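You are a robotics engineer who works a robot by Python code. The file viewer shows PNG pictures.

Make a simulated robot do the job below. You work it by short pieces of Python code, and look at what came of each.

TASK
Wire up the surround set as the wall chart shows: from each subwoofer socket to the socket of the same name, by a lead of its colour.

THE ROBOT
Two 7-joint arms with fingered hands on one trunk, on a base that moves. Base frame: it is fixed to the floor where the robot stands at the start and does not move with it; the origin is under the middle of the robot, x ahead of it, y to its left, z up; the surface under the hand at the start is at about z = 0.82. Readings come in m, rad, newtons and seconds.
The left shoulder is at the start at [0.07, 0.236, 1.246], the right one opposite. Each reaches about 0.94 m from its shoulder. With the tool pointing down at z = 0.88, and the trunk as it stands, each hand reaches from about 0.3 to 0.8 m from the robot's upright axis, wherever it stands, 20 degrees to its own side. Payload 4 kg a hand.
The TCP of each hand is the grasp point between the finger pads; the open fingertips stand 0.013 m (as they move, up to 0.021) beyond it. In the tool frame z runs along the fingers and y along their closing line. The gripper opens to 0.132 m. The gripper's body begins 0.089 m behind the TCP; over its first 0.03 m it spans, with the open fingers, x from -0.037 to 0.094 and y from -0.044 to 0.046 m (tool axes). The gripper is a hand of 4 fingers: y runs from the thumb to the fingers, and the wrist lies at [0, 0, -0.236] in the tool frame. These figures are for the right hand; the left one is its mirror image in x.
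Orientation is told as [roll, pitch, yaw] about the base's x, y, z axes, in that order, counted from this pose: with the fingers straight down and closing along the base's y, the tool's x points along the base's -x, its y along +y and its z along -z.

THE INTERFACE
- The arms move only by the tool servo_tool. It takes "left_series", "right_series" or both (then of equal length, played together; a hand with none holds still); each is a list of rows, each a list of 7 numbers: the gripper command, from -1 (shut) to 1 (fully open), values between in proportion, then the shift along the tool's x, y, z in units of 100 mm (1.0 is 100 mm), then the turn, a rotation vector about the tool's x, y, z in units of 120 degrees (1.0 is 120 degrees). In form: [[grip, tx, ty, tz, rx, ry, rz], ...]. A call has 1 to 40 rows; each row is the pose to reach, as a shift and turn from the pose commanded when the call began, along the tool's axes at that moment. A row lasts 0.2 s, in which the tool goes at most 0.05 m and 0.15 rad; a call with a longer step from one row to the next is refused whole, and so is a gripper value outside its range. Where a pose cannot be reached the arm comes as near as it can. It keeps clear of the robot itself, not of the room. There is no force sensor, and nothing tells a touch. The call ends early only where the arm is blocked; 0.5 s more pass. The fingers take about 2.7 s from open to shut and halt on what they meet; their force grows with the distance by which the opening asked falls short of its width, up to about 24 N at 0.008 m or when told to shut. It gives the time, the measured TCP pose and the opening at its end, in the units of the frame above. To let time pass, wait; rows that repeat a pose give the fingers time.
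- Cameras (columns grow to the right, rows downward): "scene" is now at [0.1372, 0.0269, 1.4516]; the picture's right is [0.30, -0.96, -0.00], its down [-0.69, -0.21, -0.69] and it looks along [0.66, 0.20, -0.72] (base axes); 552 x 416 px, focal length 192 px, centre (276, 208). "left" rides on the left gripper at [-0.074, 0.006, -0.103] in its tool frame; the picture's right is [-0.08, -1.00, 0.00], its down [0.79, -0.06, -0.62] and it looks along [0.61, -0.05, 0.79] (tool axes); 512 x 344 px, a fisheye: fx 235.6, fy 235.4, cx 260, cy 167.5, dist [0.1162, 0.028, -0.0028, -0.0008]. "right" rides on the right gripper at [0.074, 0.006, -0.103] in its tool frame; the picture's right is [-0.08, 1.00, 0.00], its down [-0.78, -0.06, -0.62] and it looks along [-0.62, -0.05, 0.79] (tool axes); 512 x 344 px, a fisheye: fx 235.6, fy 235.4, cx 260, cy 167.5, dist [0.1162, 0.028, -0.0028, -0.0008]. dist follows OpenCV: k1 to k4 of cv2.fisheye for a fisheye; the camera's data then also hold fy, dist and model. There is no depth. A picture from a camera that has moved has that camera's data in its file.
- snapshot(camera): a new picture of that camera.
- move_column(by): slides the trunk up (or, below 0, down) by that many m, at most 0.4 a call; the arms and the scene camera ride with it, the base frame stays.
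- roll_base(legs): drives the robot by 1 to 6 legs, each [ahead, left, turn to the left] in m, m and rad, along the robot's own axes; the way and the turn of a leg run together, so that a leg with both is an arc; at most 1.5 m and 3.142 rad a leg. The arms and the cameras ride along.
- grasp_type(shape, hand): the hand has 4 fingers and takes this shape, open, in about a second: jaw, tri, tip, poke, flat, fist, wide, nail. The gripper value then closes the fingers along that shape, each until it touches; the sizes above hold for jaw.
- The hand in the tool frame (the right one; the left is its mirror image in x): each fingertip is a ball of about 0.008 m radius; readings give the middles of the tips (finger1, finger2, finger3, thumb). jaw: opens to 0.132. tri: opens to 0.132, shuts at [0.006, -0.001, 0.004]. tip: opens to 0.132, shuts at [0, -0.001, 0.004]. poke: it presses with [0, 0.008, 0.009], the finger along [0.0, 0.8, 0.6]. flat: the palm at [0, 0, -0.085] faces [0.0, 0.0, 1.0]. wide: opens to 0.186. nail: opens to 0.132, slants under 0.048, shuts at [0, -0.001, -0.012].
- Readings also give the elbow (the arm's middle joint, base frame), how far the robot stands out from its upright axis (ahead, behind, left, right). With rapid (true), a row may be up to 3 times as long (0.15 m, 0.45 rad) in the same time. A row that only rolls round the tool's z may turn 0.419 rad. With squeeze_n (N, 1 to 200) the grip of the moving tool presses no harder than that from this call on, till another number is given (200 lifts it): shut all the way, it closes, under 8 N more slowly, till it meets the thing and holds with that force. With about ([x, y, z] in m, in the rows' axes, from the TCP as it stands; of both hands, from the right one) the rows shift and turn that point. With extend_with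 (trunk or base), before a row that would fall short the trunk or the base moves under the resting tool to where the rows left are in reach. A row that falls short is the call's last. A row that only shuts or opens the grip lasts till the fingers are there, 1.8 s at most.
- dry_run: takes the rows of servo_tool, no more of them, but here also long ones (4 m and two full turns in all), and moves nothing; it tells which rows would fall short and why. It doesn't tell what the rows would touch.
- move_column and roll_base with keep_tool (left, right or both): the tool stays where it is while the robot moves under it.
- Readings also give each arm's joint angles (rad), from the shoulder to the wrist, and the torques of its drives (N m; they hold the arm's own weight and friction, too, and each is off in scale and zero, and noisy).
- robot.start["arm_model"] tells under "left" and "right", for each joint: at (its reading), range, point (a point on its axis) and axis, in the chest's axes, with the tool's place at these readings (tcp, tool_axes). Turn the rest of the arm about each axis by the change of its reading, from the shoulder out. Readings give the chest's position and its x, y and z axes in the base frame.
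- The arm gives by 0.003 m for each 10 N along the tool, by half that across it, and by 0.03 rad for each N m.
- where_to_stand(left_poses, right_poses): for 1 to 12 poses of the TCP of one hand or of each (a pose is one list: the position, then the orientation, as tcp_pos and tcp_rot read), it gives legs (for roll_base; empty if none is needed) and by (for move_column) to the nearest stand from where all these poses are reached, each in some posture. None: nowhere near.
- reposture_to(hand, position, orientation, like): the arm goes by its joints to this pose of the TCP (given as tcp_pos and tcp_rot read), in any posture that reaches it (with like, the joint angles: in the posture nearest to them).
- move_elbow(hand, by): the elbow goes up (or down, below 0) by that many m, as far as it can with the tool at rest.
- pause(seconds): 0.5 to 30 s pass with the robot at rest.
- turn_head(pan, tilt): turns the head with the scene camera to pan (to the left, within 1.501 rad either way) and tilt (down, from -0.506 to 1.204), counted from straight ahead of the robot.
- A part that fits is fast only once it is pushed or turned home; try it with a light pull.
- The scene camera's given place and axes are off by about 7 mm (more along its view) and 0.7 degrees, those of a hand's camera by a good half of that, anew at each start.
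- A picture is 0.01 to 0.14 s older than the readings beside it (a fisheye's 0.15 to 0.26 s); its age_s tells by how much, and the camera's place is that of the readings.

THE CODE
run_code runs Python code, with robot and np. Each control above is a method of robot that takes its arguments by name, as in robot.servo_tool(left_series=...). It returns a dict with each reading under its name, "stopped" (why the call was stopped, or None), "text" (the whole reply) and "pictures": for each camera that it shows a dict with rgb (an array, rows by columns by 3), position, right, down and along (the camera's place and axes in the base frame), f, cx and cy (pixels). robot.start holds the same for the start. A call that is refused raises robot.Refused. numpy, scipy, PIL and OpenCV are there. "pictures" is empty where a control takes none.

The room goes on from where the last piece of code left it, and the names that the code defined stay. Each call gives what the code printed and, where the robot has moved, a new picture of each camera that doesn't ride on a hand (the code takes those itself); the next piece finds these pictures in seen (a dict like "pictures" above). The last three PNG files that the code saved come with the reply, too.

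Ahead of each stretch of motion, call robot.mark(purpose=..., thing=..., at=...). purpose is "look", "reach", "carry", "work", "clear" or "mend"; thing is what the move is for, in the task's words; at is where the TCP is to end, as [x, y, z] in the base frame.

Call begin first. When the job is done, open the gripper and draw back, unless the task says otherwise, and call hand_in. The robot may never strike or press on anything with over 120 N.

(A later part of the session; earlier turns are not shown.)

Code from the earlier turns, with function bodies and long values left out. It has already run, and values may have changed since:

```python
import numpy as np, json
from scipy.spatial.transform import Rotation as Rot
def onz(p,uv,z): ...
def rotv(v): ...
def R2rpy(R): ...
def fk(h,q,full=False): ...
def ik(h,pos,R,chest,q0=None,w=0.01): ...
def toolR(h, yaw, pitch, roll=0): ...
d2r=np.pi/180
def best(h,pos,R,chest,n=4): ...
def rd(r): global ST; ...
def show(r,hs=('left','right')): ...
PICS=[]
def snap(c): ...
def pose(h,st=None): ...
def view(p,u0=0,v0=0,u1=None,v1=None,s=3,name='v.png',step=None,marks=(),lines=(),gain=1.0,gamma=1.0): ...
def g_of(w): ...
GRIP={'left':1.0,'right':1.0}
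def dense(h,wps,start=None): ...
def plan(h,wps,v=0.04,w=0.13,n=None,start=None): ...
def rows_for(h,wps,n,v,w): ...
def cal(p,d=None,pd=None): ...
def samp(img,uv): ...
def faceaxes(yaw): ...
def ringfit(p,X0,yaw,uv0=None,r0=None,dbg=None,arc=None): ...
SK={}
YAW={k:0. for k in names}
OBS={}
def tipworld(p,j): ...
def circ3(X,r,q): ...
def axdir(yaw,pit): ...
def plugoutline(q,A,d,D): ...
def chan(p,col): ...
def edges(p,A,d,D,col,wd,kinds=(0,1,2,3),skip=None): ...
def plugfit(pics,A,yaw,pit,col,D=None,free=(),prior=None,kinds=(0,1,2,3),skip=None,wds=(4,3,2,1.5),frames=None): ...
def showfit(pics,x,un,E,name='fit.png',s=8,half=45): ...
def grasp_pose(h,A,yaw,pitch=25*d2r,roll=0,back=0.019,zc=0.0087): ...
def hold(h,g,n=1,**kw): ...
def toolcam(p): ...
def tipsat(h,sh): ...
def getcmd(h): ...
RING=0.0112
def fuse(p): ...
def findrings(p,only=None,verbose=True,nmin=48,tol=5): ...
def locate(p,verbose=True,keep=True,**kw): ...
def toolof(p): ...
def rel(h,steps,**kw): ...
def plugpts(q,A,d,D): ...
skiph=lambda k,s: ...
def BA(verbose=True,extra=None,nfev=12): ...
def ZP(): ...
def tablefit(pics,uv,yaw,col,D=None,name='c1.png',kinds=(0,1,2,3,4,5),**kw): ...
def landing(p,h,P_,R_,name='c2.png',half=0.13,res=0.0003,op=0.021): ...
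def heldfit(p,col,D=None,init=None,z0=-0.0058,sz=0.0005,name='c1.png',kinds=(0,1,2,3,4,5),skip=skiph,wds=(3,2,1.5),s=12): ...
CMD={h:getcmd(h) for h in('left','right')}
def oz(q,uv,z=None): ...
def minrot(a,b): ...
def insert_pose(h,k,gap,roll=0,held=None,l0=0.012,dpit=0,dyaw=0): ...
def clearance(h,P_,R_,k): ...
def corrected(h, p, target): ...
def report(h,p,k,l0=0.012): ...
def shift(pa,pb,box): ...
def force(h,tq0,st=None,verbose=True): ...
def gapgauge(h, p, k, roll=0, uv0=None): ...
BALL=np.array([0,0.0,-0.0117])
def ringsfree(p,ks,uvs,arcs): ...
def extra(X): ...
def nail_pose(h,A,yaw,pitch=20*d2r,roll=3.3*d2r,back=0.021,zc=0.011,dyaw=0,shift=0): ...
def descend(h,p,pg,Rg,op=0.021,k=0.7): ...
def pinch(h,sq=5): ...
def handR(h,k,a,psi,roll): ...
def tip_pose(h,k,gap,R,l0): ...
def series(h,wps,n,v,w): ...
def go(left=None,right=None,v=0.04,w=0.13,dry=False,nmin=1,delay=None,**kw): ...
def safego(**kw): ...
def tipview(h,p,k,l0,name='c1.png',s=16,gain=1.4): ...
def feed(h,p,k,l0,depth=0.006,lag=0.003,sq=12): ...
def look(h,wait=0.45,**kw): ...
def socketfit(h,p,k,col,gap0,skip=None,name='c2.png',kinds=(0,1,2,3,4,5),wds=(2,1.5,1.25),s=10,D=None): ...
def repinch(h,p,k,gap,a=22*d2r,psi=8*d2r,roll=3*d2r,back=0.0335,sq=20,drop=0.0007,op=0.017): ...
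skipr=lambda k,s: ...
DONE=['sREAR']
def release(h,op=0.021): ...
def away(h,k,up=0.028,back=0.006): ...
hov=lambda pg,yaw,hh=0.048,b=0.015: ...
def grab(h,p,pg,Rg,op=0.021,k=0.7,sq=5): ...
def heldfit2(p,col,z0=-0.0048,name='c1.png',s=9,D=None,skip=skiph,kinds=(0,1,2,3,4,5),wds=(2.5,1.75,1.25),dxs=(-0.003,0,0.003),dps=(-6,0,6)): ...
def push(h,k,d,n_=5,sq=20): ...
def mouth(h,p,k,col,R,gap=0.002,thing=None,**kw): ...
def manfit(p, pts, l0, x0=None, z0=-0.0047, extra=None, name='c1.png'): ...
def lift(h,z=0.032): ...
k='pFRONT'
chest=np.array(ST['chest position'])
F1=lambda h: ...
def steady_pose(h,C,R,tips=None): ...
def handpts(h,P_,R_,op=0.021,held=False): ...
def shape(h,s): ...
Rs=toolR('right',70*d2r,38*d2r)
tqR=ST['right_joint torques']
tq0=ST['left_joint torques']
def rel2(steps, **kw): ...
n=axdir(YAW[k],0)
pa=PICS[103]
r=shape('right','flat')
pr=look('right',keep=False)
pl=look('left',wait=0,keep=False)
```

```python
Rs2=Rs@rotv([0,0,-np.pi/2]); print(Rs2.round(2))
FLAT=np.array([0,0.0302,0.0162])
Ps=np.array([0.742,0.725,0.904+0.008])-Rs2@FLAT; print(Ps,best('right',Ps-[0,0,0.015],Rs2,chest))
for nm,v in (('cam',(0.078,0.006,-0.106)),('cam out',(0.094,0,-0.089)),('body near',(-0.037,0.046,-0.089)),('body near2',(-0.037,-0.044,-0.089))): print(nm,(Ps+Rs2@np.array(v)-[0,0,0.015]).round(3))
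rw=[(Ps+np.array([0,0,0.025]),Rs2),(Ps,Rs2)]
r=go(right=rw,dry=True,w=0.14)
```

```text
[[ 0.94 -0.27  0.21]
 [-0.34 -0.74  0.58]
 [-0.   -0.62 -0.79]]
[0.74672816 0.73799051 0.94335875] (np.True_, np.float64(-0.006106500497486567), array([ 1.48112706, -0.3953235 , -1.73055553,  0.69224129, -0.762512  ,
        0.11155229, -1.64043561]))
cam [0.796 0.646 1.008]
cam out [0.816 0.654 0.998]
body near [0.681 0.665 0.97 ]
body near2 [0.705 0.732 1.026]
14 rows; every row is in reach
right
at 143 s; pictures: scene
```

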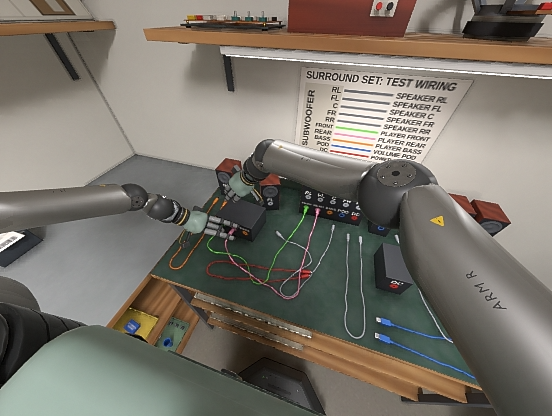

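```python
Ps=np.array([0.748,0.72,0.904+0.008])-Rs2@FLAT
tqR=None
robot.mark(purpose='work',thing='player, to steady it',at=[float(a) for a in Ps])
safego(right=[(Ps+np.array([0,0,0.018]),Rs2),(Ps+np.array([0,0,0.003]),Rs2)],w=0.14)
tqR=ST['right_joint torques']; print(ST['right_fingertips'])
g=GRIP['right']
rel('right',[(g,(0,0,-0.006)),(g,(0,0,-0.012)),(g,(0,0,-0.018)),(g,(0,0,-0.023))],squeeze_n=200)
force('right',tqR); print(ST['right_fingertips'])
pr=look('right',keep=False); view(pr,s=2,name='c2.png',gamma=0.8)
pl=look('left',wait=0,keep=False); view(pl,s=2,name='v.png',gamma=0.8); force('left',tq0)
```

```text
14 rows; every row is in reach
right
right 14 rows; err mm [0.9 1.2 1. ] mrad [-2. -1.  0.] open 0.0001 tq [19.53, 0.39, 6.97, -2.27, 0.62, 0.09, 0.27] stopped None
[[0.0231, 0.0093, 0.014], [-0.0006, 0.0331, 0.0167], [-0.0233, 0.0094, 0.0145], [0.0006, 0.0239, 0.0013]]
right 4 rows; err mm [-2.7 -5.  21.2] mrad [-8.  3. -3.] open 0.0001 tq [3.91, -2.46, -3.06, 2.31, -2.8, -0.17, 0.09] stopped None
right cmd [0.753  0.7332 0.9231] [-6.645e-01 -1.000e-03  2.794e+00] res 0.001 meas [0.75, 0.728, 0.9446] [-0.655, 0.0, 2.79] 1.4
force on world N [  9.8  11.7 -35.8] res [ 1.04 -0.21 -1.33 -0.08  0.07  0.06 -0.18]
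[[0.0231, 0.0093, 0.014], [0.0003, 0.0272, 0.0152], [-0.0233, 0.0094, 0.0145], [-0.0008, 0.019, 0.0032]]
pic 108 no rings
pic 109 pd [-1.7 -2.5  0.8 -0.8 -0.2 -1.8] {'pBASS': [-0.5, -0.2]}
force on world N [-2.1 -4.2  1.8] res [ 0.52  0.47 -0.01  0.72 -0.01 -0.06  0.  ]
at 148 s; pictures: scene, c2.png, v.png
```

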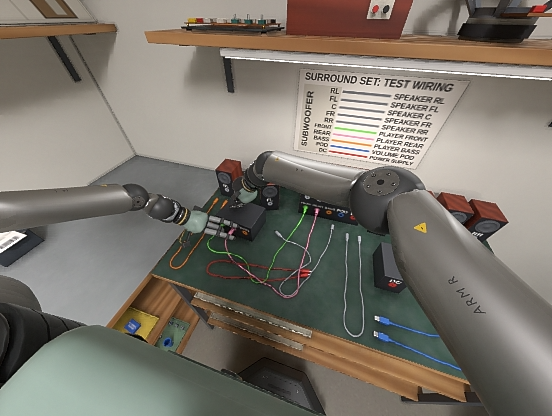

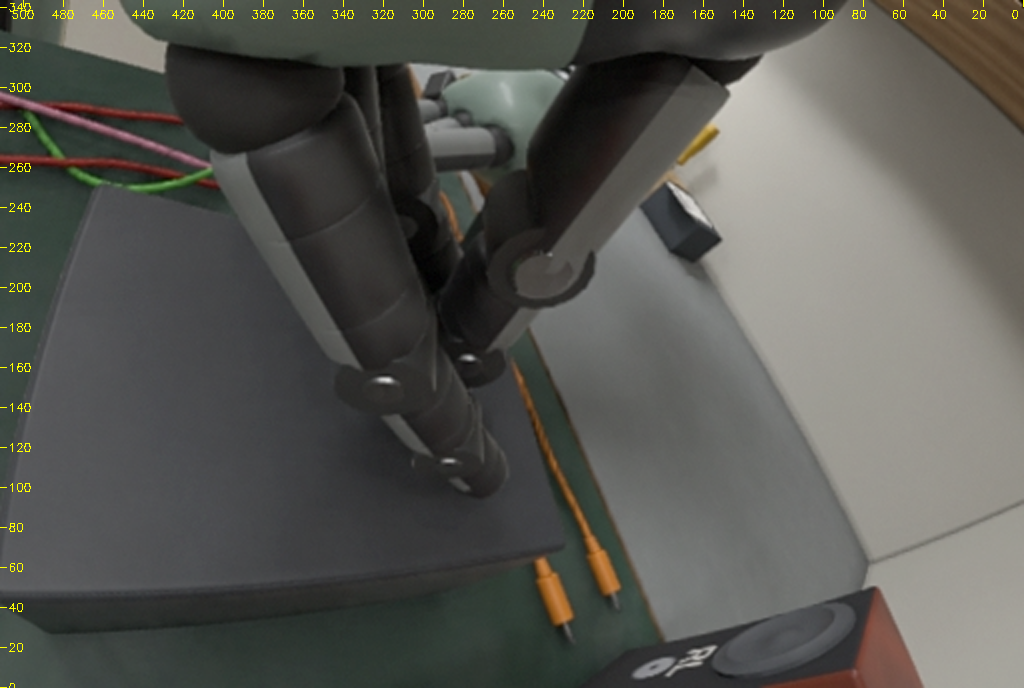

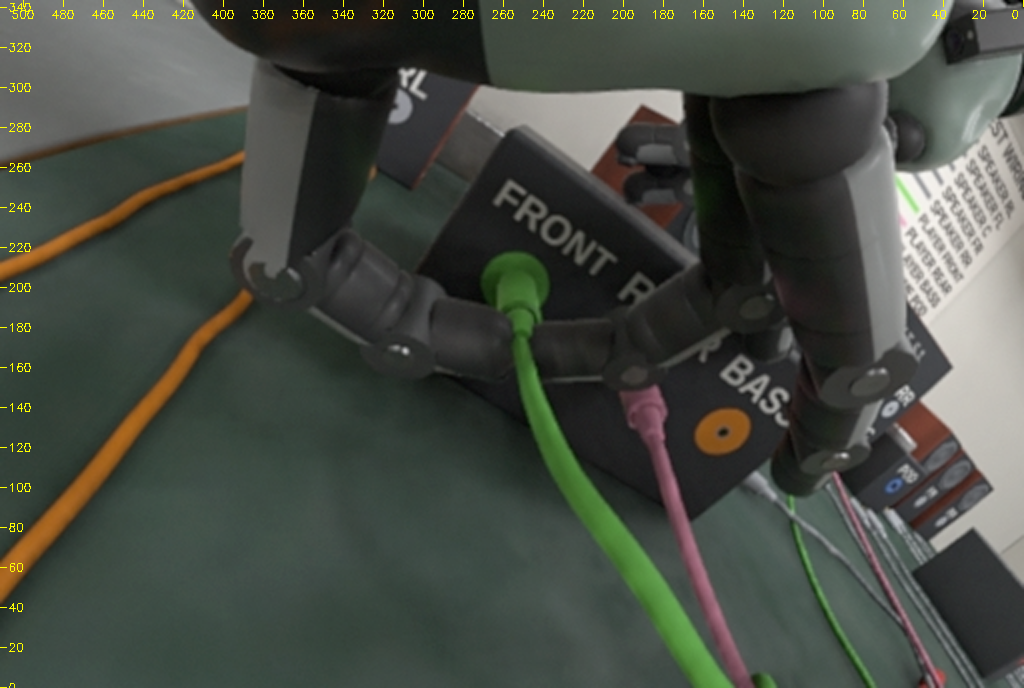

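```python
q=cal(pr)
pts={nm:onz(q,uv,0.904) for nm,uv in (('BL',(229.5,71)),('FR',(463,252)),('back1',(400,53.5)),('back2',(500,45.5)),('left',(251,155)),('right',(495,135)),('front',(400,238)))}
for nm,v in pts.items(): print(nm,v.round(4))
d=pts['BL']-pts['back2']; print('yaw from back edge',-np.arctan2(d[0],d[1])/d2r)
robot.mark(purpose='work',thing='player, to steady it',at=[float(a) for a in Ps])
rel('right',[(g,(-0.004,-0.003,0.001)),(g,(-0.008,-0.006,0.002))],squeeze_n=200); force('right',tqR)
pl=look('left',keep=False); view(pl,s=2,name='v.png',gamma=0.8); force('left',tq0)
```

```text
BL [0.8005 0.7693 0.904 ]
FR [0.6638 0.6286 0.904 ]
back1 [0.7841 0.6589 0.904 ]
back2 [0.781  0.6195 0.904 ]
left [0.7305 0.7832 0.904 ]
right [0.7428 0.621  0.904 ]
front [0.6664 0.6688 0.904 ]
yaw from back edge -7.42693735337895
right 2 rows; err mm [ 4.5 -0.2 16.9] mrad [  3. -15.  -9.] open 0.0001 tq [3.6, -4.59, -1.29, 7.09, -3.74, 2.57, 0.29] stopped None
right cmd [0.7451 0.7268 0.9253] [-6.6520e-01  1.2000e-03  2.7962e+00] res 0.0011 meas [0.7495, 0.727, 0.942] [-0.672, 0.012, 2.785] 2.1
force on world N [ -4.3   2.5 -28.3] res [ 0.73  0.47 -0.46  0.8   0.04 -0.03  0.02]
pic 110 pd [-1.9 -2.5  0.7 -0.8 -0.2 -1.9] {'pBASS': [-0.5, -0.2]}
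force on world N [-0.6 -2.2  2.1] res [ 1.01  0.43 -0.13  0.79 -0.01 -0.07  0.03]
at 148 s; pictures: scene, v.png
```

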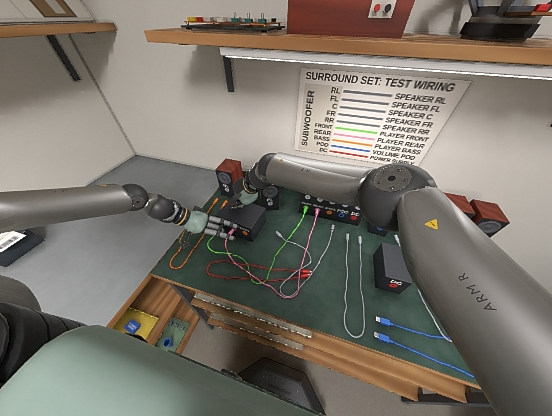

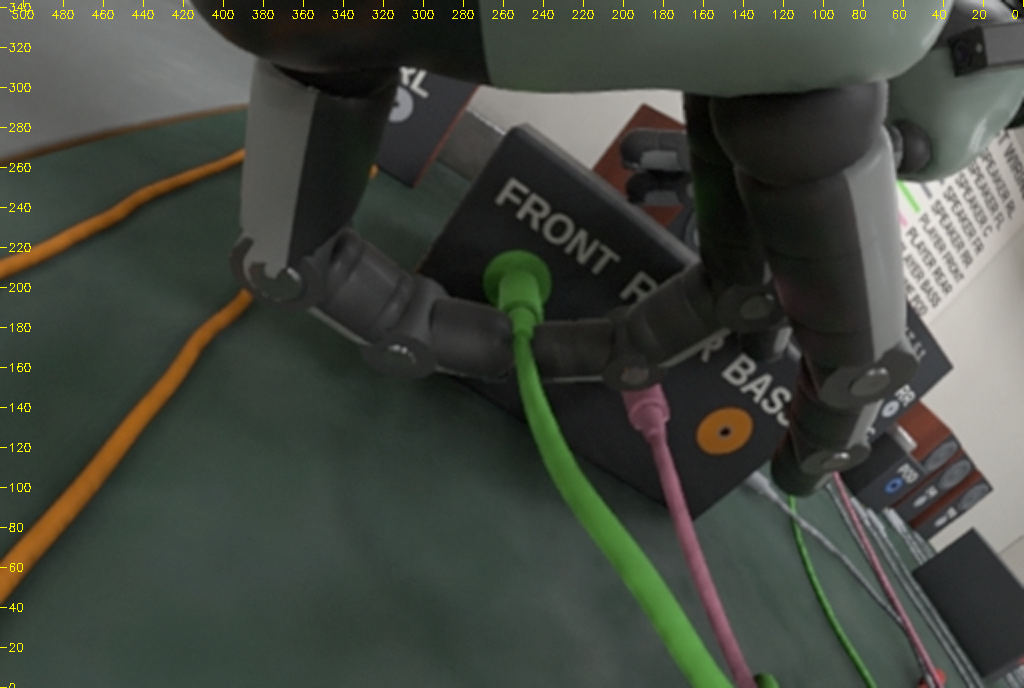

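```python
def setplayer(c,yaw):
    n_,e1,_=faceaxes(yaw)
    for kk,o in(('pFRONT',0.05),('pREAR',0),('pBASS',-0.05)):
        SK[kk]=np.array([c[0],c[1],0.8643])+e1*o; YAW[kk]=yaw
        for key in [a for a in OBS if a[1]==kk]: OBS.pop(key)
setplayer((0.672,0.7075),-7.4*d2r)
locate(pl,keep=False); x=socketfit('left',pl,k,'green',0.003,skip=skipr,name=None); P0=toolof(pl)[0]
n=axdir(YAW[k],0)
robot.mark(purpose='work',thing='green lead, press plug home in player FRONT',at=[float(a) for a in CMD['left'][0]+n*0.005])
rel2({'right':[(g,np.array([-0.004,0,-0.004])*f) for f in(0.2,0.4,0.6,0.8,1)],'left':[(-1,n*d+np.array([0,0.001,0])) for d in(0.003,0.006,0.009,0.0115,0.0135)]},squeeze_n=20)
force('left',tq0); force('right',tqR)
pl=look('left',keep=False); x=socketfit('left',pl,k,'green',0.000,skip=skipr)
print(CMD['left'][0],toolof(pl)[0],(toolof(pl)[0]-P0)*1000)
view(pl,s=2,name='v.png',gamma=0.8)
```

```text
pic 110 pd [-0.5 -1.3  0.3 -0.4 -0.1 -1. ] {'pFRONT': [-0.1, -0.1], 'pBASS': [-0.1, -0.0]}
fit A [0.6718 0.758  0.8655] yaw -5.5 pit -3.0 {} n 39 med 0.1 out 0 sd [0.86 0.23 0.22] [0.3 0.3]
  score 32 gap 6.7 mm; in tool [28.9 -2.9 -5.1]
right 5 rows; err mm [ 6.7 -1.8 19.9] open 0.0001 stopped None
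left 5 rows; err mm [-9.2  1.7 -3.5] open 0.0015 stopped None
force on world N [12.7 -2.2  4.4] res [ 1.54 -0.49 -0.68 -0.39  0.    0.03  0.24]
force on world N [-10.7   1.7 -29. ] res [ 0.58  0.62 -0.44  0.82  0.04 -0.03  0.19]
pic 111 pd [-0.5 -0.6  0.2 -0.4 -0.  -0.7] {'pFRONT': [0.0, -0.0], 'pBASS': [-0.1, -0.0]}
fit A [0.6745 0.7576 0.8651] yaw -6.6 pit -2.5 {} n 37 med 0.12 out 0 sd [0.85 0.22 0.21] [0.4 0.4]
  score 32 gap 3.9 mm; in tool [27.8 -2.2 -6.9]
[0.66070118 0.74833956 0.8541834 ] [0.65068245 0.74941041 0.85117871] [ 4.42454202 -0.48820821 -1.89504592]
at 150 s; pictures: scene, c2.png, v.png
```

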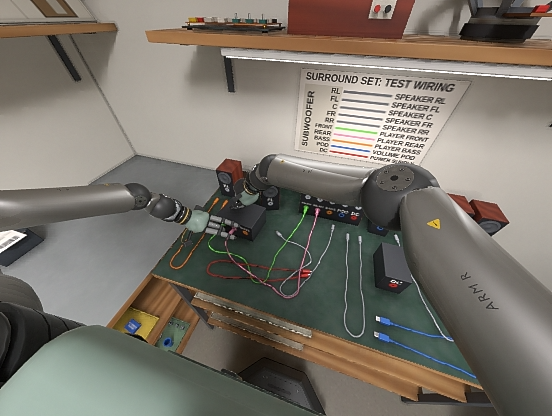

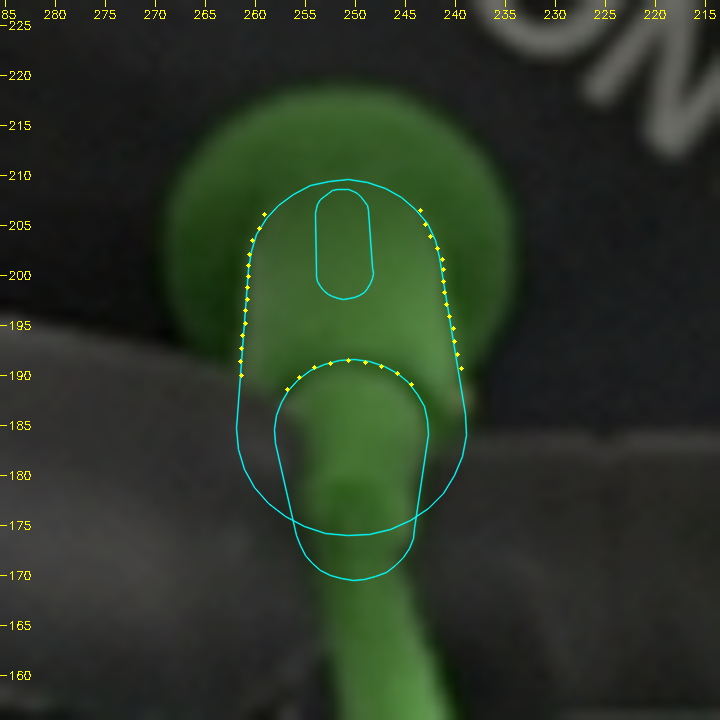

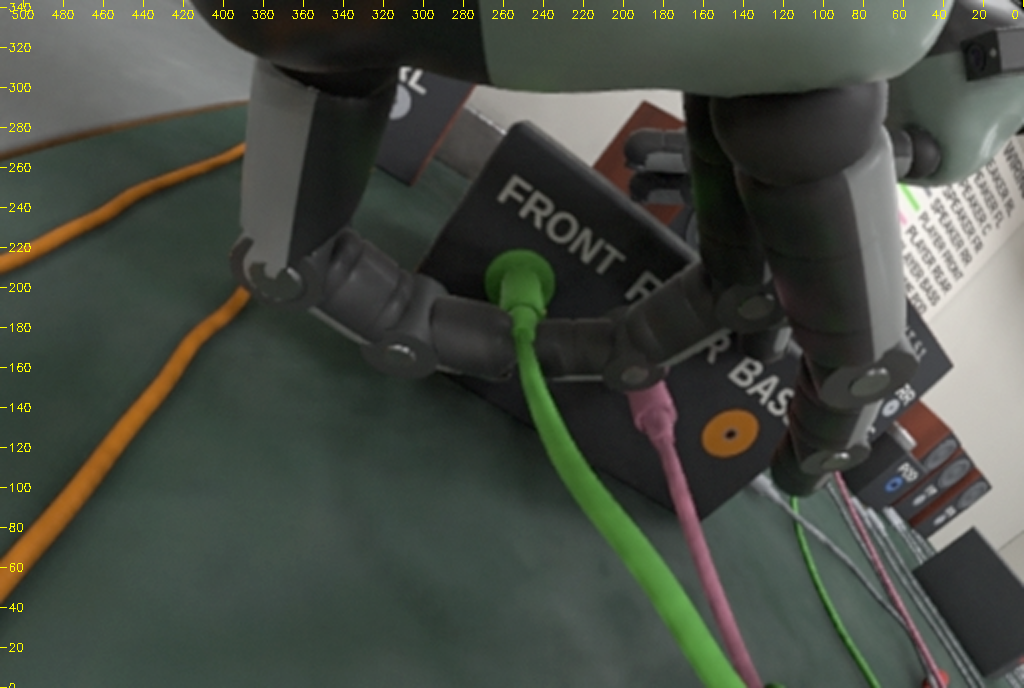

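```python
Rn=handR('left',k,22*d2r,4*d2r,33*d2r); Pn=SK[k]-n*0.0345-Rn@BALL+np.array([0,-0.0005,0.0003])
c0,Rc=CMD['left']; rv=Rot.from_matrix(Rn@Rc.T).as_rotvec(); g17=g_of(0.017)
print((Pn-c0)*1000,rv/d2r)
robot.mark(purpose='mend',thing='green lead, plug in player FRONT: centre the pinch',at=[float(a) for a in Pn])
rel2({'left':[(g17,-n*0.006),(g17,-n*0.011),(g17,Pn-c0,rv)],'right':[(g,(0.002,0,0)),(g,(0.004,0,0))]},squeeze_n=20)
pl=look('left',keep=False); x=socketfit('left',pl,k,'green',0.001,skip=lambda k_,s:False)
P_,R_=toolof(pl); d=axdir(x[3],x[4]); a=R_.T@(x[:3]-P_); dd=R_.T@d; print('axis at ball plane',((a-dd*a[0]/dd[0])*1000).round(1),CMD['left'][0],P_)
view(pl,215,140,290,225,10,'c1.png',gamma=0.7,gain=1.2)
```

```text
[-12.93223153   6.01098087   1.4851694 ] [-0.22407488  0.28561017 -4.0526927 ]
left 3 rows; err mm [-0.6  0.   2.1] open 0.0174 stopped None
right 3 rows; err mm [ 3.2 -1.7 19.9] open 0.0001 stopped None
pic 112 pd [-0.2 -0.6 -0.4 -1.1  0.1  0.8] {'sC': [-0.0, 0.1], 'sFL': [0.1, 0.1], 'pFRONT': [-0.0, -0.4], 'pBASS': [-0.0, 0.0]}
fit A [0.6751 0.7583 0.8653] yaw -7.8 pit -2.1 {} n 69 med 0.19 out 3 sd [0.55 0.21 0.18] [0.2 0.2]
  score 45 gap 3.4 mm; in tool [29.5 -3.6 -0.3]
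axis at ball plane [  0.   -0.9 -13.6] [0.64776895 0.75435054 0.85566857] [0.64698182 0.7541681  0.85669632]
at 152 s; pictures: scene, c2.png, c1.png
```

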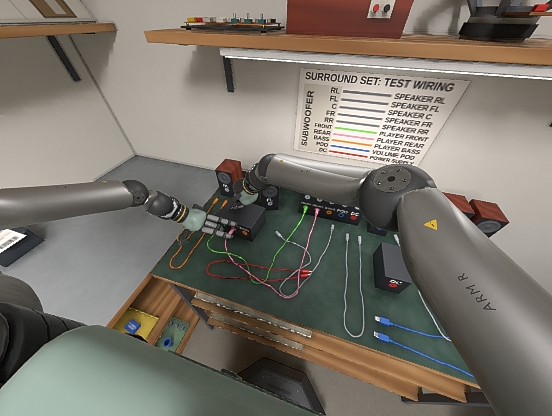

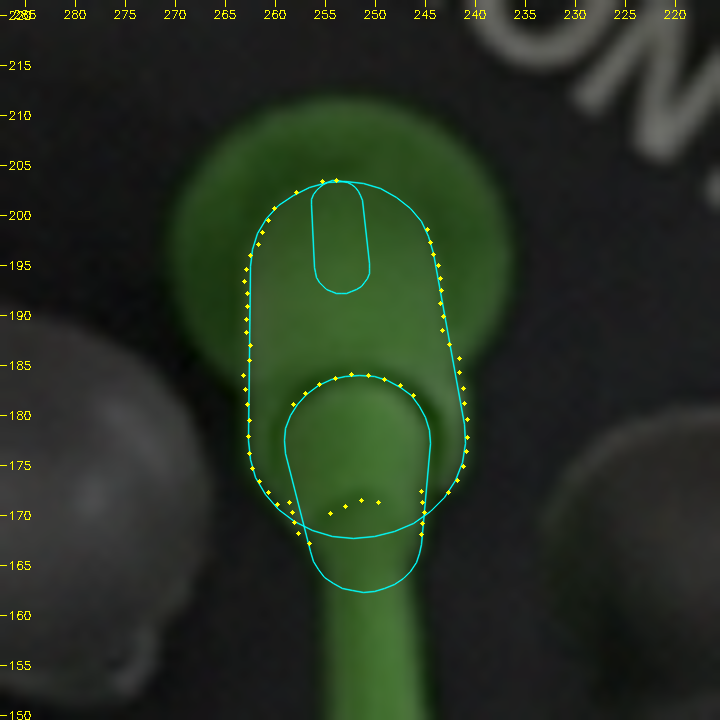

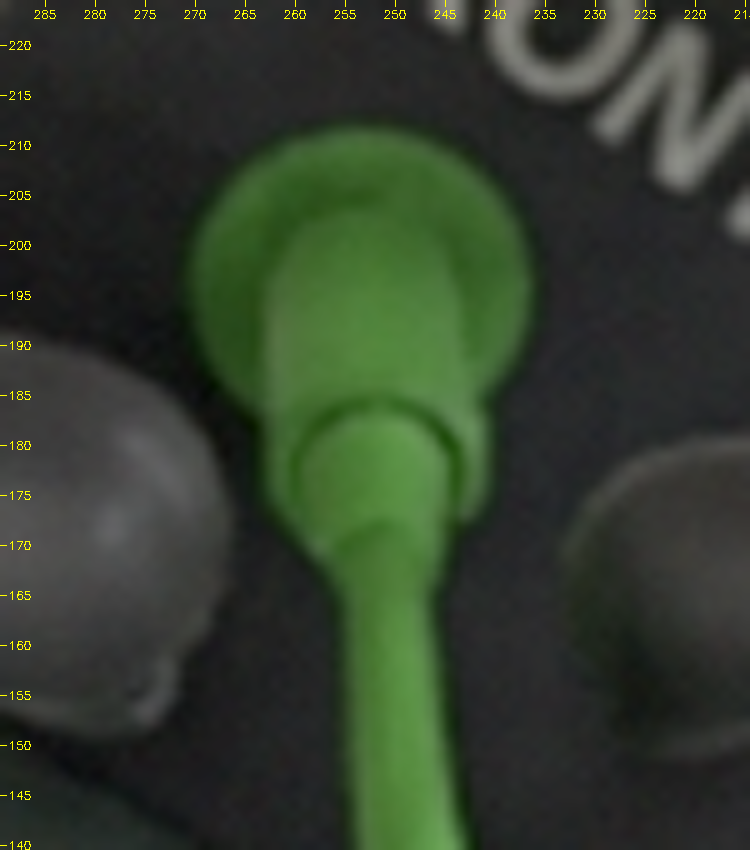

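```python
sh=-R_[:,2]*0.0016-R_[:,1]*0.0005-n*0.001
robot.mark(purpose='work',thing='green lead, press plug home in player FRONT',at=[float(a) for a in P_+n*0.003])
rel('left',[(g17,sh),(-1,sh)],squeeze_n=20); tq0=ST['left_joint torques']
pl=look('left',keep=False); x=socketfit('left',pl,k,'green',0.001,skip=skipr,name='c1.png'); P0=toolof(pl)[0]
d=axdir(x[3],x[4]); P_,R_=toolof(pl); a=R_.T@(x[:3]-P_); dd=R_.T@d; ax=(a-dd*a[0]/dd[0]); print('axis at ball plane',(ax*1000).round(1))
if abs(ax[2]+0.0117)<0.002:
    rel2({'right':[(g,np.array([-0.005,0,0])*f) for f in(0.2,0.4,0.6,0.8,1)],'left':[(-1,n*d_) for d_ in(0.003,0.006,0.009,0.012,0.0145)]},squeeze_n=20)
    force('left',tq0); force('right',tqR)
    pl=look('left',keep=False); x=socketfit('left',pl,k,'green',0.000,skip=skipr)
    print(CMD['left'][0],toolof(pl)[0],(toolof(pl)[0]-P0)*1000)
```

```text
left 2 rows; err mm [ 0.4 -0.5  0.9] mrad [-4. -3.  3.] open 0.0005 tq [16.47, 0.03, 8.54, 1.07, 1.09, 0.43, -0.1] stopped None
pic 113 pd [-0.3 -0.6 -0.4 -0.2  0.4 -0.4] {'pFRONT': [-0.0, -0.2], 'pBASS': [-0.0, 0.0]}
fit A [0.6772 0.7578 0.8647] yaw -9.6 pit -2.4 {} n 31 med 0.13 out 0 sd [1.02 0.34 0.28] [0.4 0.5]
  score 22 gap 1.3 mm; in tool [32.1 -3.   2.3]
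axis at ball plane [  0.   -0.8 -13. ]
right 5 rows; err mm [ 7.6 -1.8 19.9] open 0.0001 stopped None
left 5 rows; err mm [-10.2   1.7  -2.7] open 0.0022 stopped None
force on world N [18.3  2.6  3.8] res [ 2.27 -1.33 -1.03 -1.   -0.    0.08 -0.05]
force on world N [-12.2   1.9 -28.3] res [ 0.55  0.71 -0.29  1.01  0.04 -0.04  0.22]
pic 114 pd [ 0.1 -0.6  0.1 -1.   0.   0.1] {'pFRONT': [0.0, -0.5], 'pBASS': [-0.1, 0.3]}
fit A [0.6783 0.7577 0.8644] yaw -10.6 pit -1.0 {} n 32 med 0.08 out 0 sd [0.92 0.32 0.24] [0.5 0.5]
  score 23 gap 0.2 mm; in tool [30.3 -1.2 -1. ]
[0.6607522  0.75393791 0.8566109 ] [0.64991326 0.75528879 0.85396946] [ 4.01805417 -0.34828228 -2.78831325]
at 155 s; pictures: scene, c1.png, c2.png
```

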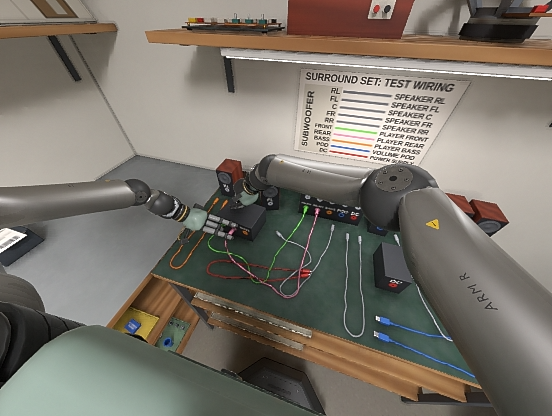

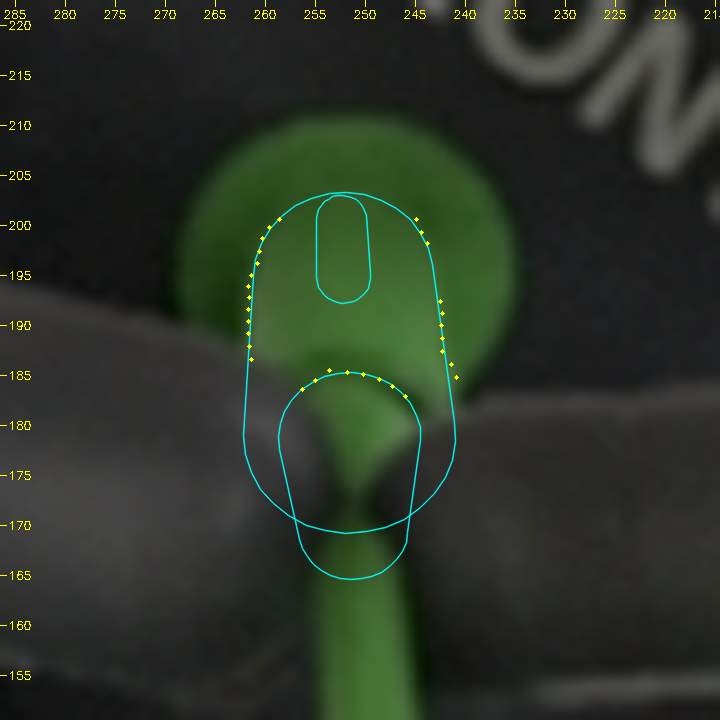

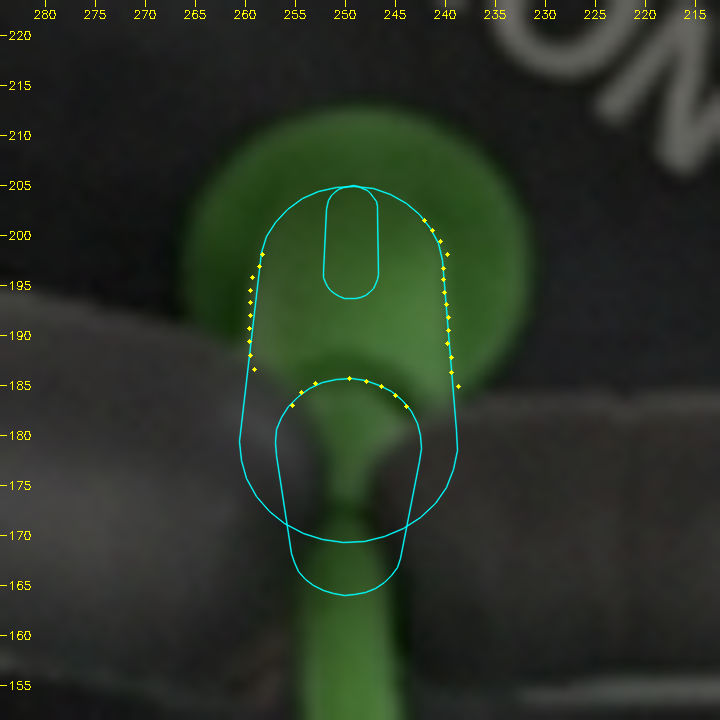

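```python
robot.mark(purpose='work',thing='green lead, light pull on the plug in player FRONT',at=[float(a) for a in toolof(pl)[0]])
rel2({'right':[(g,np.array([0.009,0,0])*f) for f in(0.4,0.8,1)],'left':[(-1,-n*d_) for d_ in(0.006,0.011,0.0145)]},squeeze_n=20)
force('left',tq0); force('right',tqR)
pl=look('left',keep=False); x=socketfit('left',pl,k,'green',0.000,skip=skipr)
print(CMD['left'][0],toolof(pl)[0],(toolof(pl)[0]-P0)*1000)
view(pl,s=2,name='v.png',gamma=0.8)
```

```text
right 3 rows; err mm [ 0.7 -1.3 20.4] open 0.0001 stopped None
left 3 rows; err mm [ 0.5 -1.1  0.8] open 0.0008 stopped None
force on world N [-1.4  1.1  0.9] res [ 0.39 -0.46 -0.14 -0.34 -0.01  0.02 -0.02]
force on world N [  3.5   5.2 -34.8] res [ 0.97 -0.22 -1.02 -0.02  0.05  0.04 -0.11]
pic 115 pd [-0.2 -0.2 -0.7 -0.2  0.5 -0. ] {'pFRONT': [0.1, -0.3], 'pBASS': [-0.0, 0.1]}
fit A [0.6772 0.7579 0.865 ] yaw -10.6 pit -2.8 {} n 33 med 0.12 out 0 sd [0.96 0.33 0.26] [0.5 0.4]
  score 25 gap 1.3 mm; in tool [31.1 -2.7  1.4]
[0.64637297 0.75580545 0.8566109 ] [0.64719637 0.75561779 0.85654215] [ 1.30116381 -0.01927678 -0.21561733]
at 156 s; pictures: scene, c2.png, v.png
```

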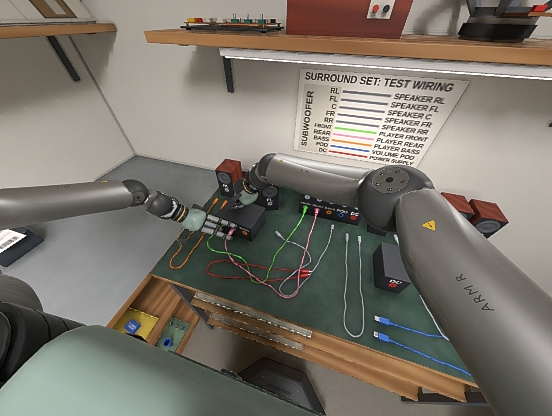

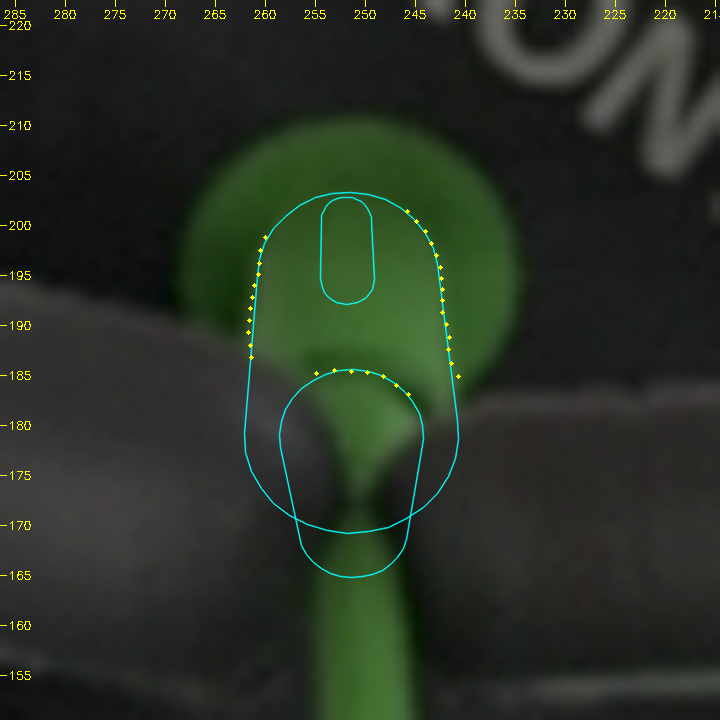

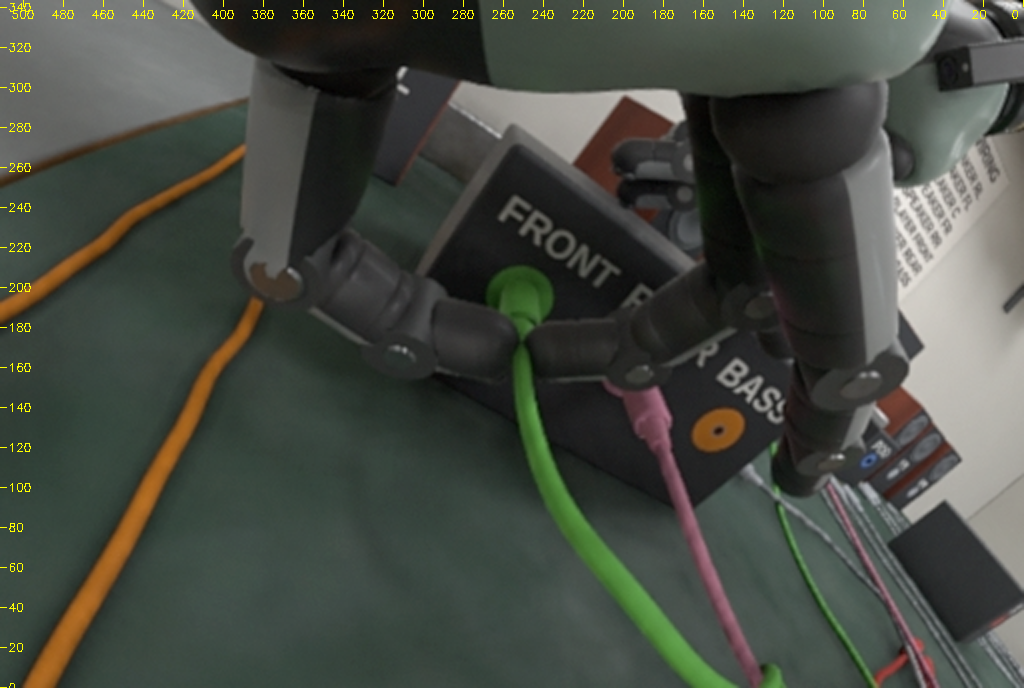

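```python
rel('left',[(-1,-n*0.0035),(-1,-n*0.005)],squeeze_n=20); force('left',tq0)
p=look('left',keep=False); socketfit('left',p,k,'green',0.000,skip=skipr,name=None)
robot.mark(purpose='clear',thing='green lead, plug in player FRONT',at=[float(a) for a in away('left',k)[0]])
rel('left',[(g17,n*0.003)]); DONE.append('pFRONT')
aw=away('left',k,up=0.026)
k='pREAR'
def relief_pose(h,k,gap,a=22*d2r,psi=4*d2r,roll=1*d2r,back=0.0338):
    Rn=handR(h,k,a,psi,roll); return SK[k]-axdir(YAW[k],0)*(gap+back)-Rn@BALL,Rn
Pn,Rn=relief_pose('left',k,0.006); clearance('left',Pn,Rn,k)
robot.mark(purpose='reach',thing='pink lead, plug in player REAR',at=[float(a) for a in Pn])
safego(left=[aw,(Pn+np.array([-0.006,0.002,0.03]),Rn),(Pn+np.array([-0.001,0,0.01]),Rn),(Pn,Rn)],v=0.03)
pl=look('left',keep=False); x=socketfit('left',pl,k,'pink',0.0056,skip=lambda k_,s:False)
def axis_at_ball(p,x):
    P_,R_=toolof(p); d=axdir(x[3],x[4]); a=R_.T@(x[:3]-P_); dd=R_.T@d; ax=a-dd*a[0]/dd[0]; bk=(x[:3]-(P_+R_@BALL))@d
    print('axis at ball plane',(ax*1000).round(1),'ball behind shoulder %.1f'%(bk*1000)); return ax,bk
axis_at_ball(pl,x); view(pl,s=2,name='v.png',gamma=0.8)
```

```text
left 2 rows; err mm [ 4.  -1.1  0.1] mrad [-2. -7. -5.] open 0.0 tq [13.0, 1.38, 5.86, 3.64, -0.88, 1.04, -0.14] stopped None
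force on world N [-7.1 -0.1 -1.4] res [-0.1   0.54  0.61  1.01 -0.04 -0.09 -0.04]
pic 116 pd [-0.1 -0.3  0.6 -0.6 -0.3 -0.2] {'pFRONT': [0.0, -0.0], 'pBASS': [-0.1, 0.0]}
fit A [0.6775 0.7576 0.8647] yaw -10.5 pit -3.2 {} n 40 med 0.11 out 0 sd [0.85 0.31 0.25] [0.3 0.3]
  score 33 gap 1.0 mm; in tool [32.3 -3.4  2.8]
left 1 rows; err mm [ 1.1 -0.5 -0.6] mrad [-0. -2. -2.] open 0.0173 tq [16.08, -0.5, 8.65, 1.93, 1.15, 0.47, -0.18] stopped None
th(f-29 l13 h1) thD(f-31 l32 h8) thP(f-38 l48 h33) f2(f-32 l-11 h-0) f2D(f-36 l-30 h8) f2P(f-46 l-48 h33) f1(f-56 l-89 h-15) f1D(f-60 l-77 h-1) f3(f-13 l-91 h3) f3D(f-17 l-80 h16) f3P(f-27 l-54 h45) f3K(f-38 l-28 h86) cam(f-126 l3 h58)
8 rows; every row is in reach
left
left 8 rows; err mm [ 0.6 -1.2  1.1] mrad [-5. -5. -2.] open 0.0175 tq [18.21, -0.56, 8.0, 2.17, 0.92, -0.02, -0.18] stopped None
pic 117 pd [-0.6 -1.1 -0.5 -0.7  0.3 -1. ] {'sRR': [-0.0, 0.1], 'pREAR': [-0.2, -0.2]}
fit A [0.6653 0.7085 0.8651] yaw -7.2 pit -0.9 {} n 77 med 0.12 out 1 sd [0.54 0.1  0.2 ] [0.1 0.3]
  score 60 gap 6.7 mm; in tool [30.5 -3.7 -0.2]
axis at ball plane [  0.   -1.1 -13.3] ball behind shoulder 32.8
at 161 s; pictures: scene, c2.png, v.png
```

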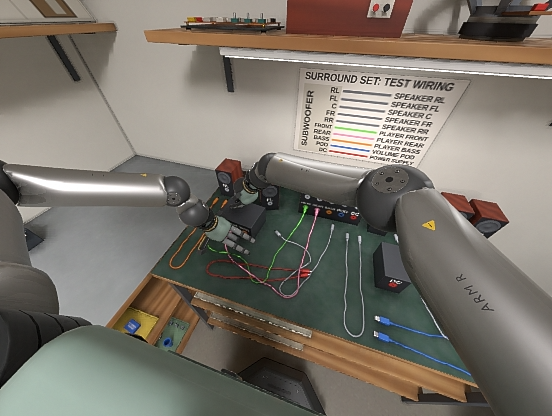

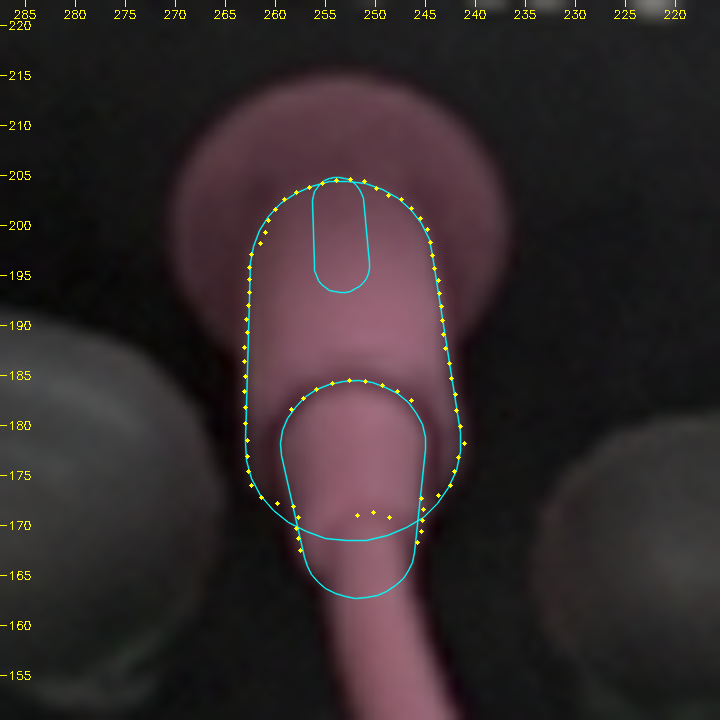

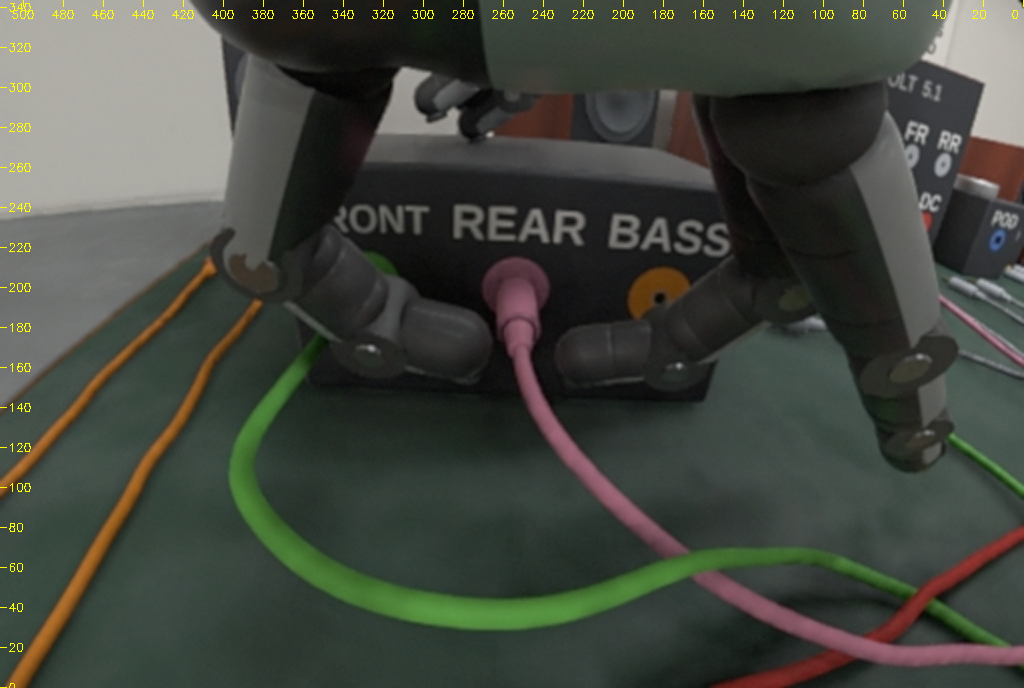

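```python
def close_on_relief(h,p,x,k,zt=-0.0115,back=0.0338,sq=20,op=0.017):
    ax,bk=axis_at_ball(p,x); P_,R_=toolof(p); n=axdir(YAW[k],0)
    sh=R_@np.array([0,(ax[1]+0.001)*0.7,ax[2]-zt]); sh=sh-(sh@n)*n; sh=sh+n*np.clip(bk-back,-0.004,0.004)
    print('shift',(sh*1000).round(1))
    return rel(h,[(g_of(op),sh),(-1,sh)],squeeze_n=sq)
robot.mark(purpose='work',thing='pink lead, press plug home in player REAR',at=[float(a) for a in Pn+n*0.007])
close_on_relief('left',pl,x,k); tq0=ST['left_joint torques']
pl=look('left',keep=False); x=socketfit('left',pl,k,'pink',0.006,skip=skipr,name='c1.png'); P0=toolof(pl)[0]
ax,bk=axis_at_ball(pl,x)
if abs(ax[2]+0.0117)<0.002:
    rel2({'right':[(g,np.array([-0.009,0,0])*f) for f in(0.15,0.3,0.5,0.7,0.85,1)],'left':[(-1,n*d_) for d_ in(0.003,0.006,0.009,0.012,0.015,0.018)]},squeeze_n=20)
    force('left',tq0); force('right',tqR)
    pl=look('left',keep=False); x=socketfit('left',pl,k,'pink',0.000,skip=skipr); axis_at_ball(pl,x)
    print(CMD['left'][0],toolof(pl)[0],(toolof(pl)[0]-P0)*1000)
```

```text
axis at ball plane [  0.   -1.1 -13.3] ball behind shoulder 32.8
shift [-1.   0.3  1.7]
left 2 rows; err mm [ 0.3 -1.8  0.9] mrad [-7. -5. -3.] open 0.0 tq [18.94, -1.54, 8.53, 0.96, 1.23, -0.25, -0.13] stopped None
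pic 118 pd [-0.4 -0.2 -0.4 -0.9  0.  -0.4] {'sRR': [-0.0, 0.1], 'pREAR': [-0.0, -0.2]}
fit A [0.6669 0.7082 0.8646] yaw -6.8 pit -0.7 {} n 39 med 0.12 out 0 sd [0.87 0.15 0.32] [0.3 0.4]
  score 34 gap 5.2 mm; in tool [32.7 -4.   3.4]
axis at ball plane [  0.   -1.  -10.5] ball behind shoulder 36.2
right 6 rows; err mm [ 7.8 -1.9 19.3] open 0.0001 stopped None
left 6 rows; err mm [-10.    1.3  -2. ] open 0.0013 stopped None
force on world N [21.6 -2.  -1. ] res [ 2.33  1.27 -0.56 -1.45  0.04  0.19 -0.02]
force on world N [-12.2   2.1 -29.4] res [ 0.93  0.32 -0.39  0.96  0.02 -0.05  0.22]
pic 119 pd [-0.2 -0.7 -0.4 -0.9  0.1  0.3] {'sDC': [0.1, -0.0], 'sFR': [0.1, 0.1], 'sRR': [-0.0, 0.0], 'pREAR': [-0.2, -0.2]}
fit A [0.6692 0.7085 0.8642] yaw -7.1 pit -1.7 {} n 27 med 0.12 out 0 sd [1.03 0.19 0.34] [0.3 0.7]
  score 21 gap 2.9 mm; in tool [28.5 -2.9 -1. ]
axis at ball plane [  0.   -0.3 -13.3] ball behind shoulder 30.5
[0.65367525 0.70955961 0.85512675] [0.64307725 0.71074815 0.85282041] [ 7.90813959  0.36547435 -2.55669613]
at 164 s; pictures: scene, c1.png, c2.png
```

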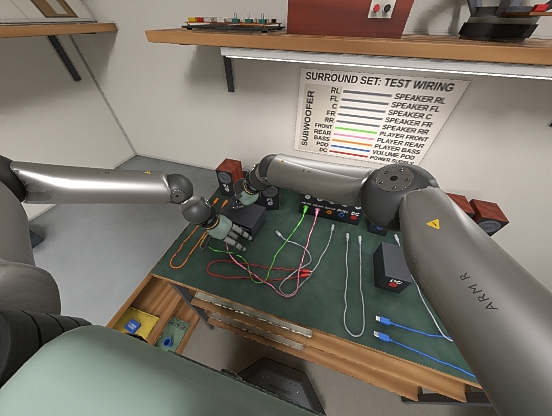

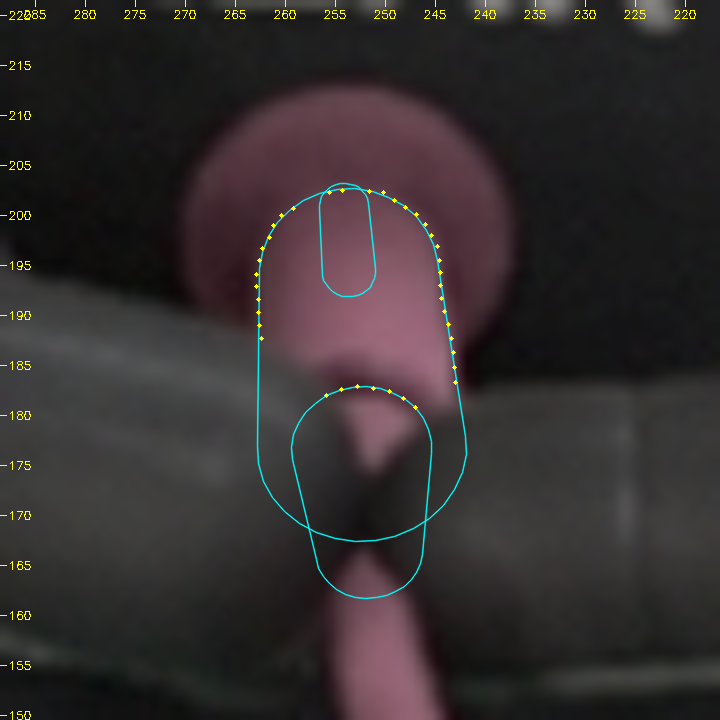

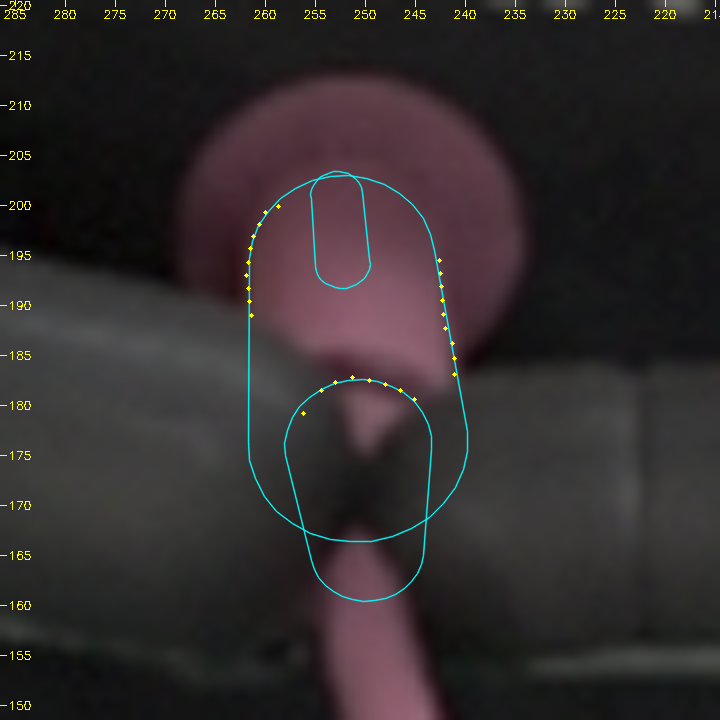

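```python
P1=toolof(pl)[0]; p1=pl
rel2({'right':[(g,(-0.002,0,0))]*2,'left':[(-1,n*0.0015),(-1,n*0.0028)]},squeeze_n=20)
force('left',tq0); force('right',tqR)
pl=look('left',keep=False); print((toolof(pl)[0]-P1)*1000, shift(p1,pl,(225,215,280,245)))
x=socketfit('left',pl,k,'pink',0.000,skip=skipr,name='c1.png'); axis_at_ball(pl,x)
robot.mark(purpose='work',thing='pink lead, light pull on the plug in player REAR',at=[float(a) for a in toolof(pl)[0]])
rel2({'right':[(g,np.array([0.011,0,0])*f) for f in(0.4,0.8,1)],'left':[(-1,-n*d_) for d_ in(0.007,0.014,0.0185)]},squeeze_n=20)
force('left',tq0); force('right',tqR)
pl=look('left',keep=False); x=socketfit('left',pl,k,'pink',0.000,skip=skipr); axis_at_ball(pl,x)
```

```text
right 2 rows; err mm [ 9.4 -2.2 19.1] open 0.0001 stopped None
left 2 rows; err mm [-12.6   1.8  -1.7] open 0.0018 stopped None
force on world N [26.4 -3.3 -1. ] res [ 3.19  1.15 -0.74 -1.93  0.04  0.25 -0.03]
force on world N [-16.2   0.6 -28.3] res [ 0.54  0.7  -0.23  1.07  0.03 -0.05  0.26]
pic 120 pd [-0.3 -0.2  0.1 -0.2 -0.1 -1. ] {'sDC': [-0.0, -0.1], 'sFR': [-0.0, 0.0], 'sRR': [-0.1, 0.0]}
[ 0.52381108 -0.05651158 -0.25863545] (array([-0.1 ,  0.59]), 0.992)
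fit A [0.6718 0.7081 0.8642] yaw -6.8 pit 1.1 {} n 33 med 0.1 out 1 sd [0.83 0.15 0.32] [0.4 0.4]
  score 26 gap 0.3 mm; in tool [30.5 -2.9 -0.5]
axis at ball plane [  0.   -0.1 -11.9] ball behind shoulder 32.6
right 3 rows; err mm [ 1.6 -1.  17.6] open 0.0001 stopped None
left 3 rows; err mm [ 2.7 -1.7  1.4] open 0.0 stopped None
force on world N [-6.6  0.2  4.8] res [-0.54  0.16 -0.08  0.63  0.01 -0.07  0.07]
force on world N [  4.6   5.2 -34.8] res [ 1.19 -0.52 -0.86  0.05  0.03  0.02 -0.09]
pic 121 pd [-0.1 -0.  -0.   0.1  0.  -0.2] {'sDC': [0.0, 0.0], 'sFR': [-0.0, 0.0], 'sRR': [-0.0, -0.0]}
fit A [0.6728 0.7076 0.8647] yaw -6.9 pit -0.9 {} n 30 med 0.11 out 0 sd [1.01 0.18 0.34] [0.4 0.6]
  score 24 gap -0.8 mm; in tool [32.4 -4.   3.8]
axis at ball plane [ 0.  -1.1 -9.9] ball behind shoulder 36.1
at 166 s; pictures: scene, c1.png, c2.png
```

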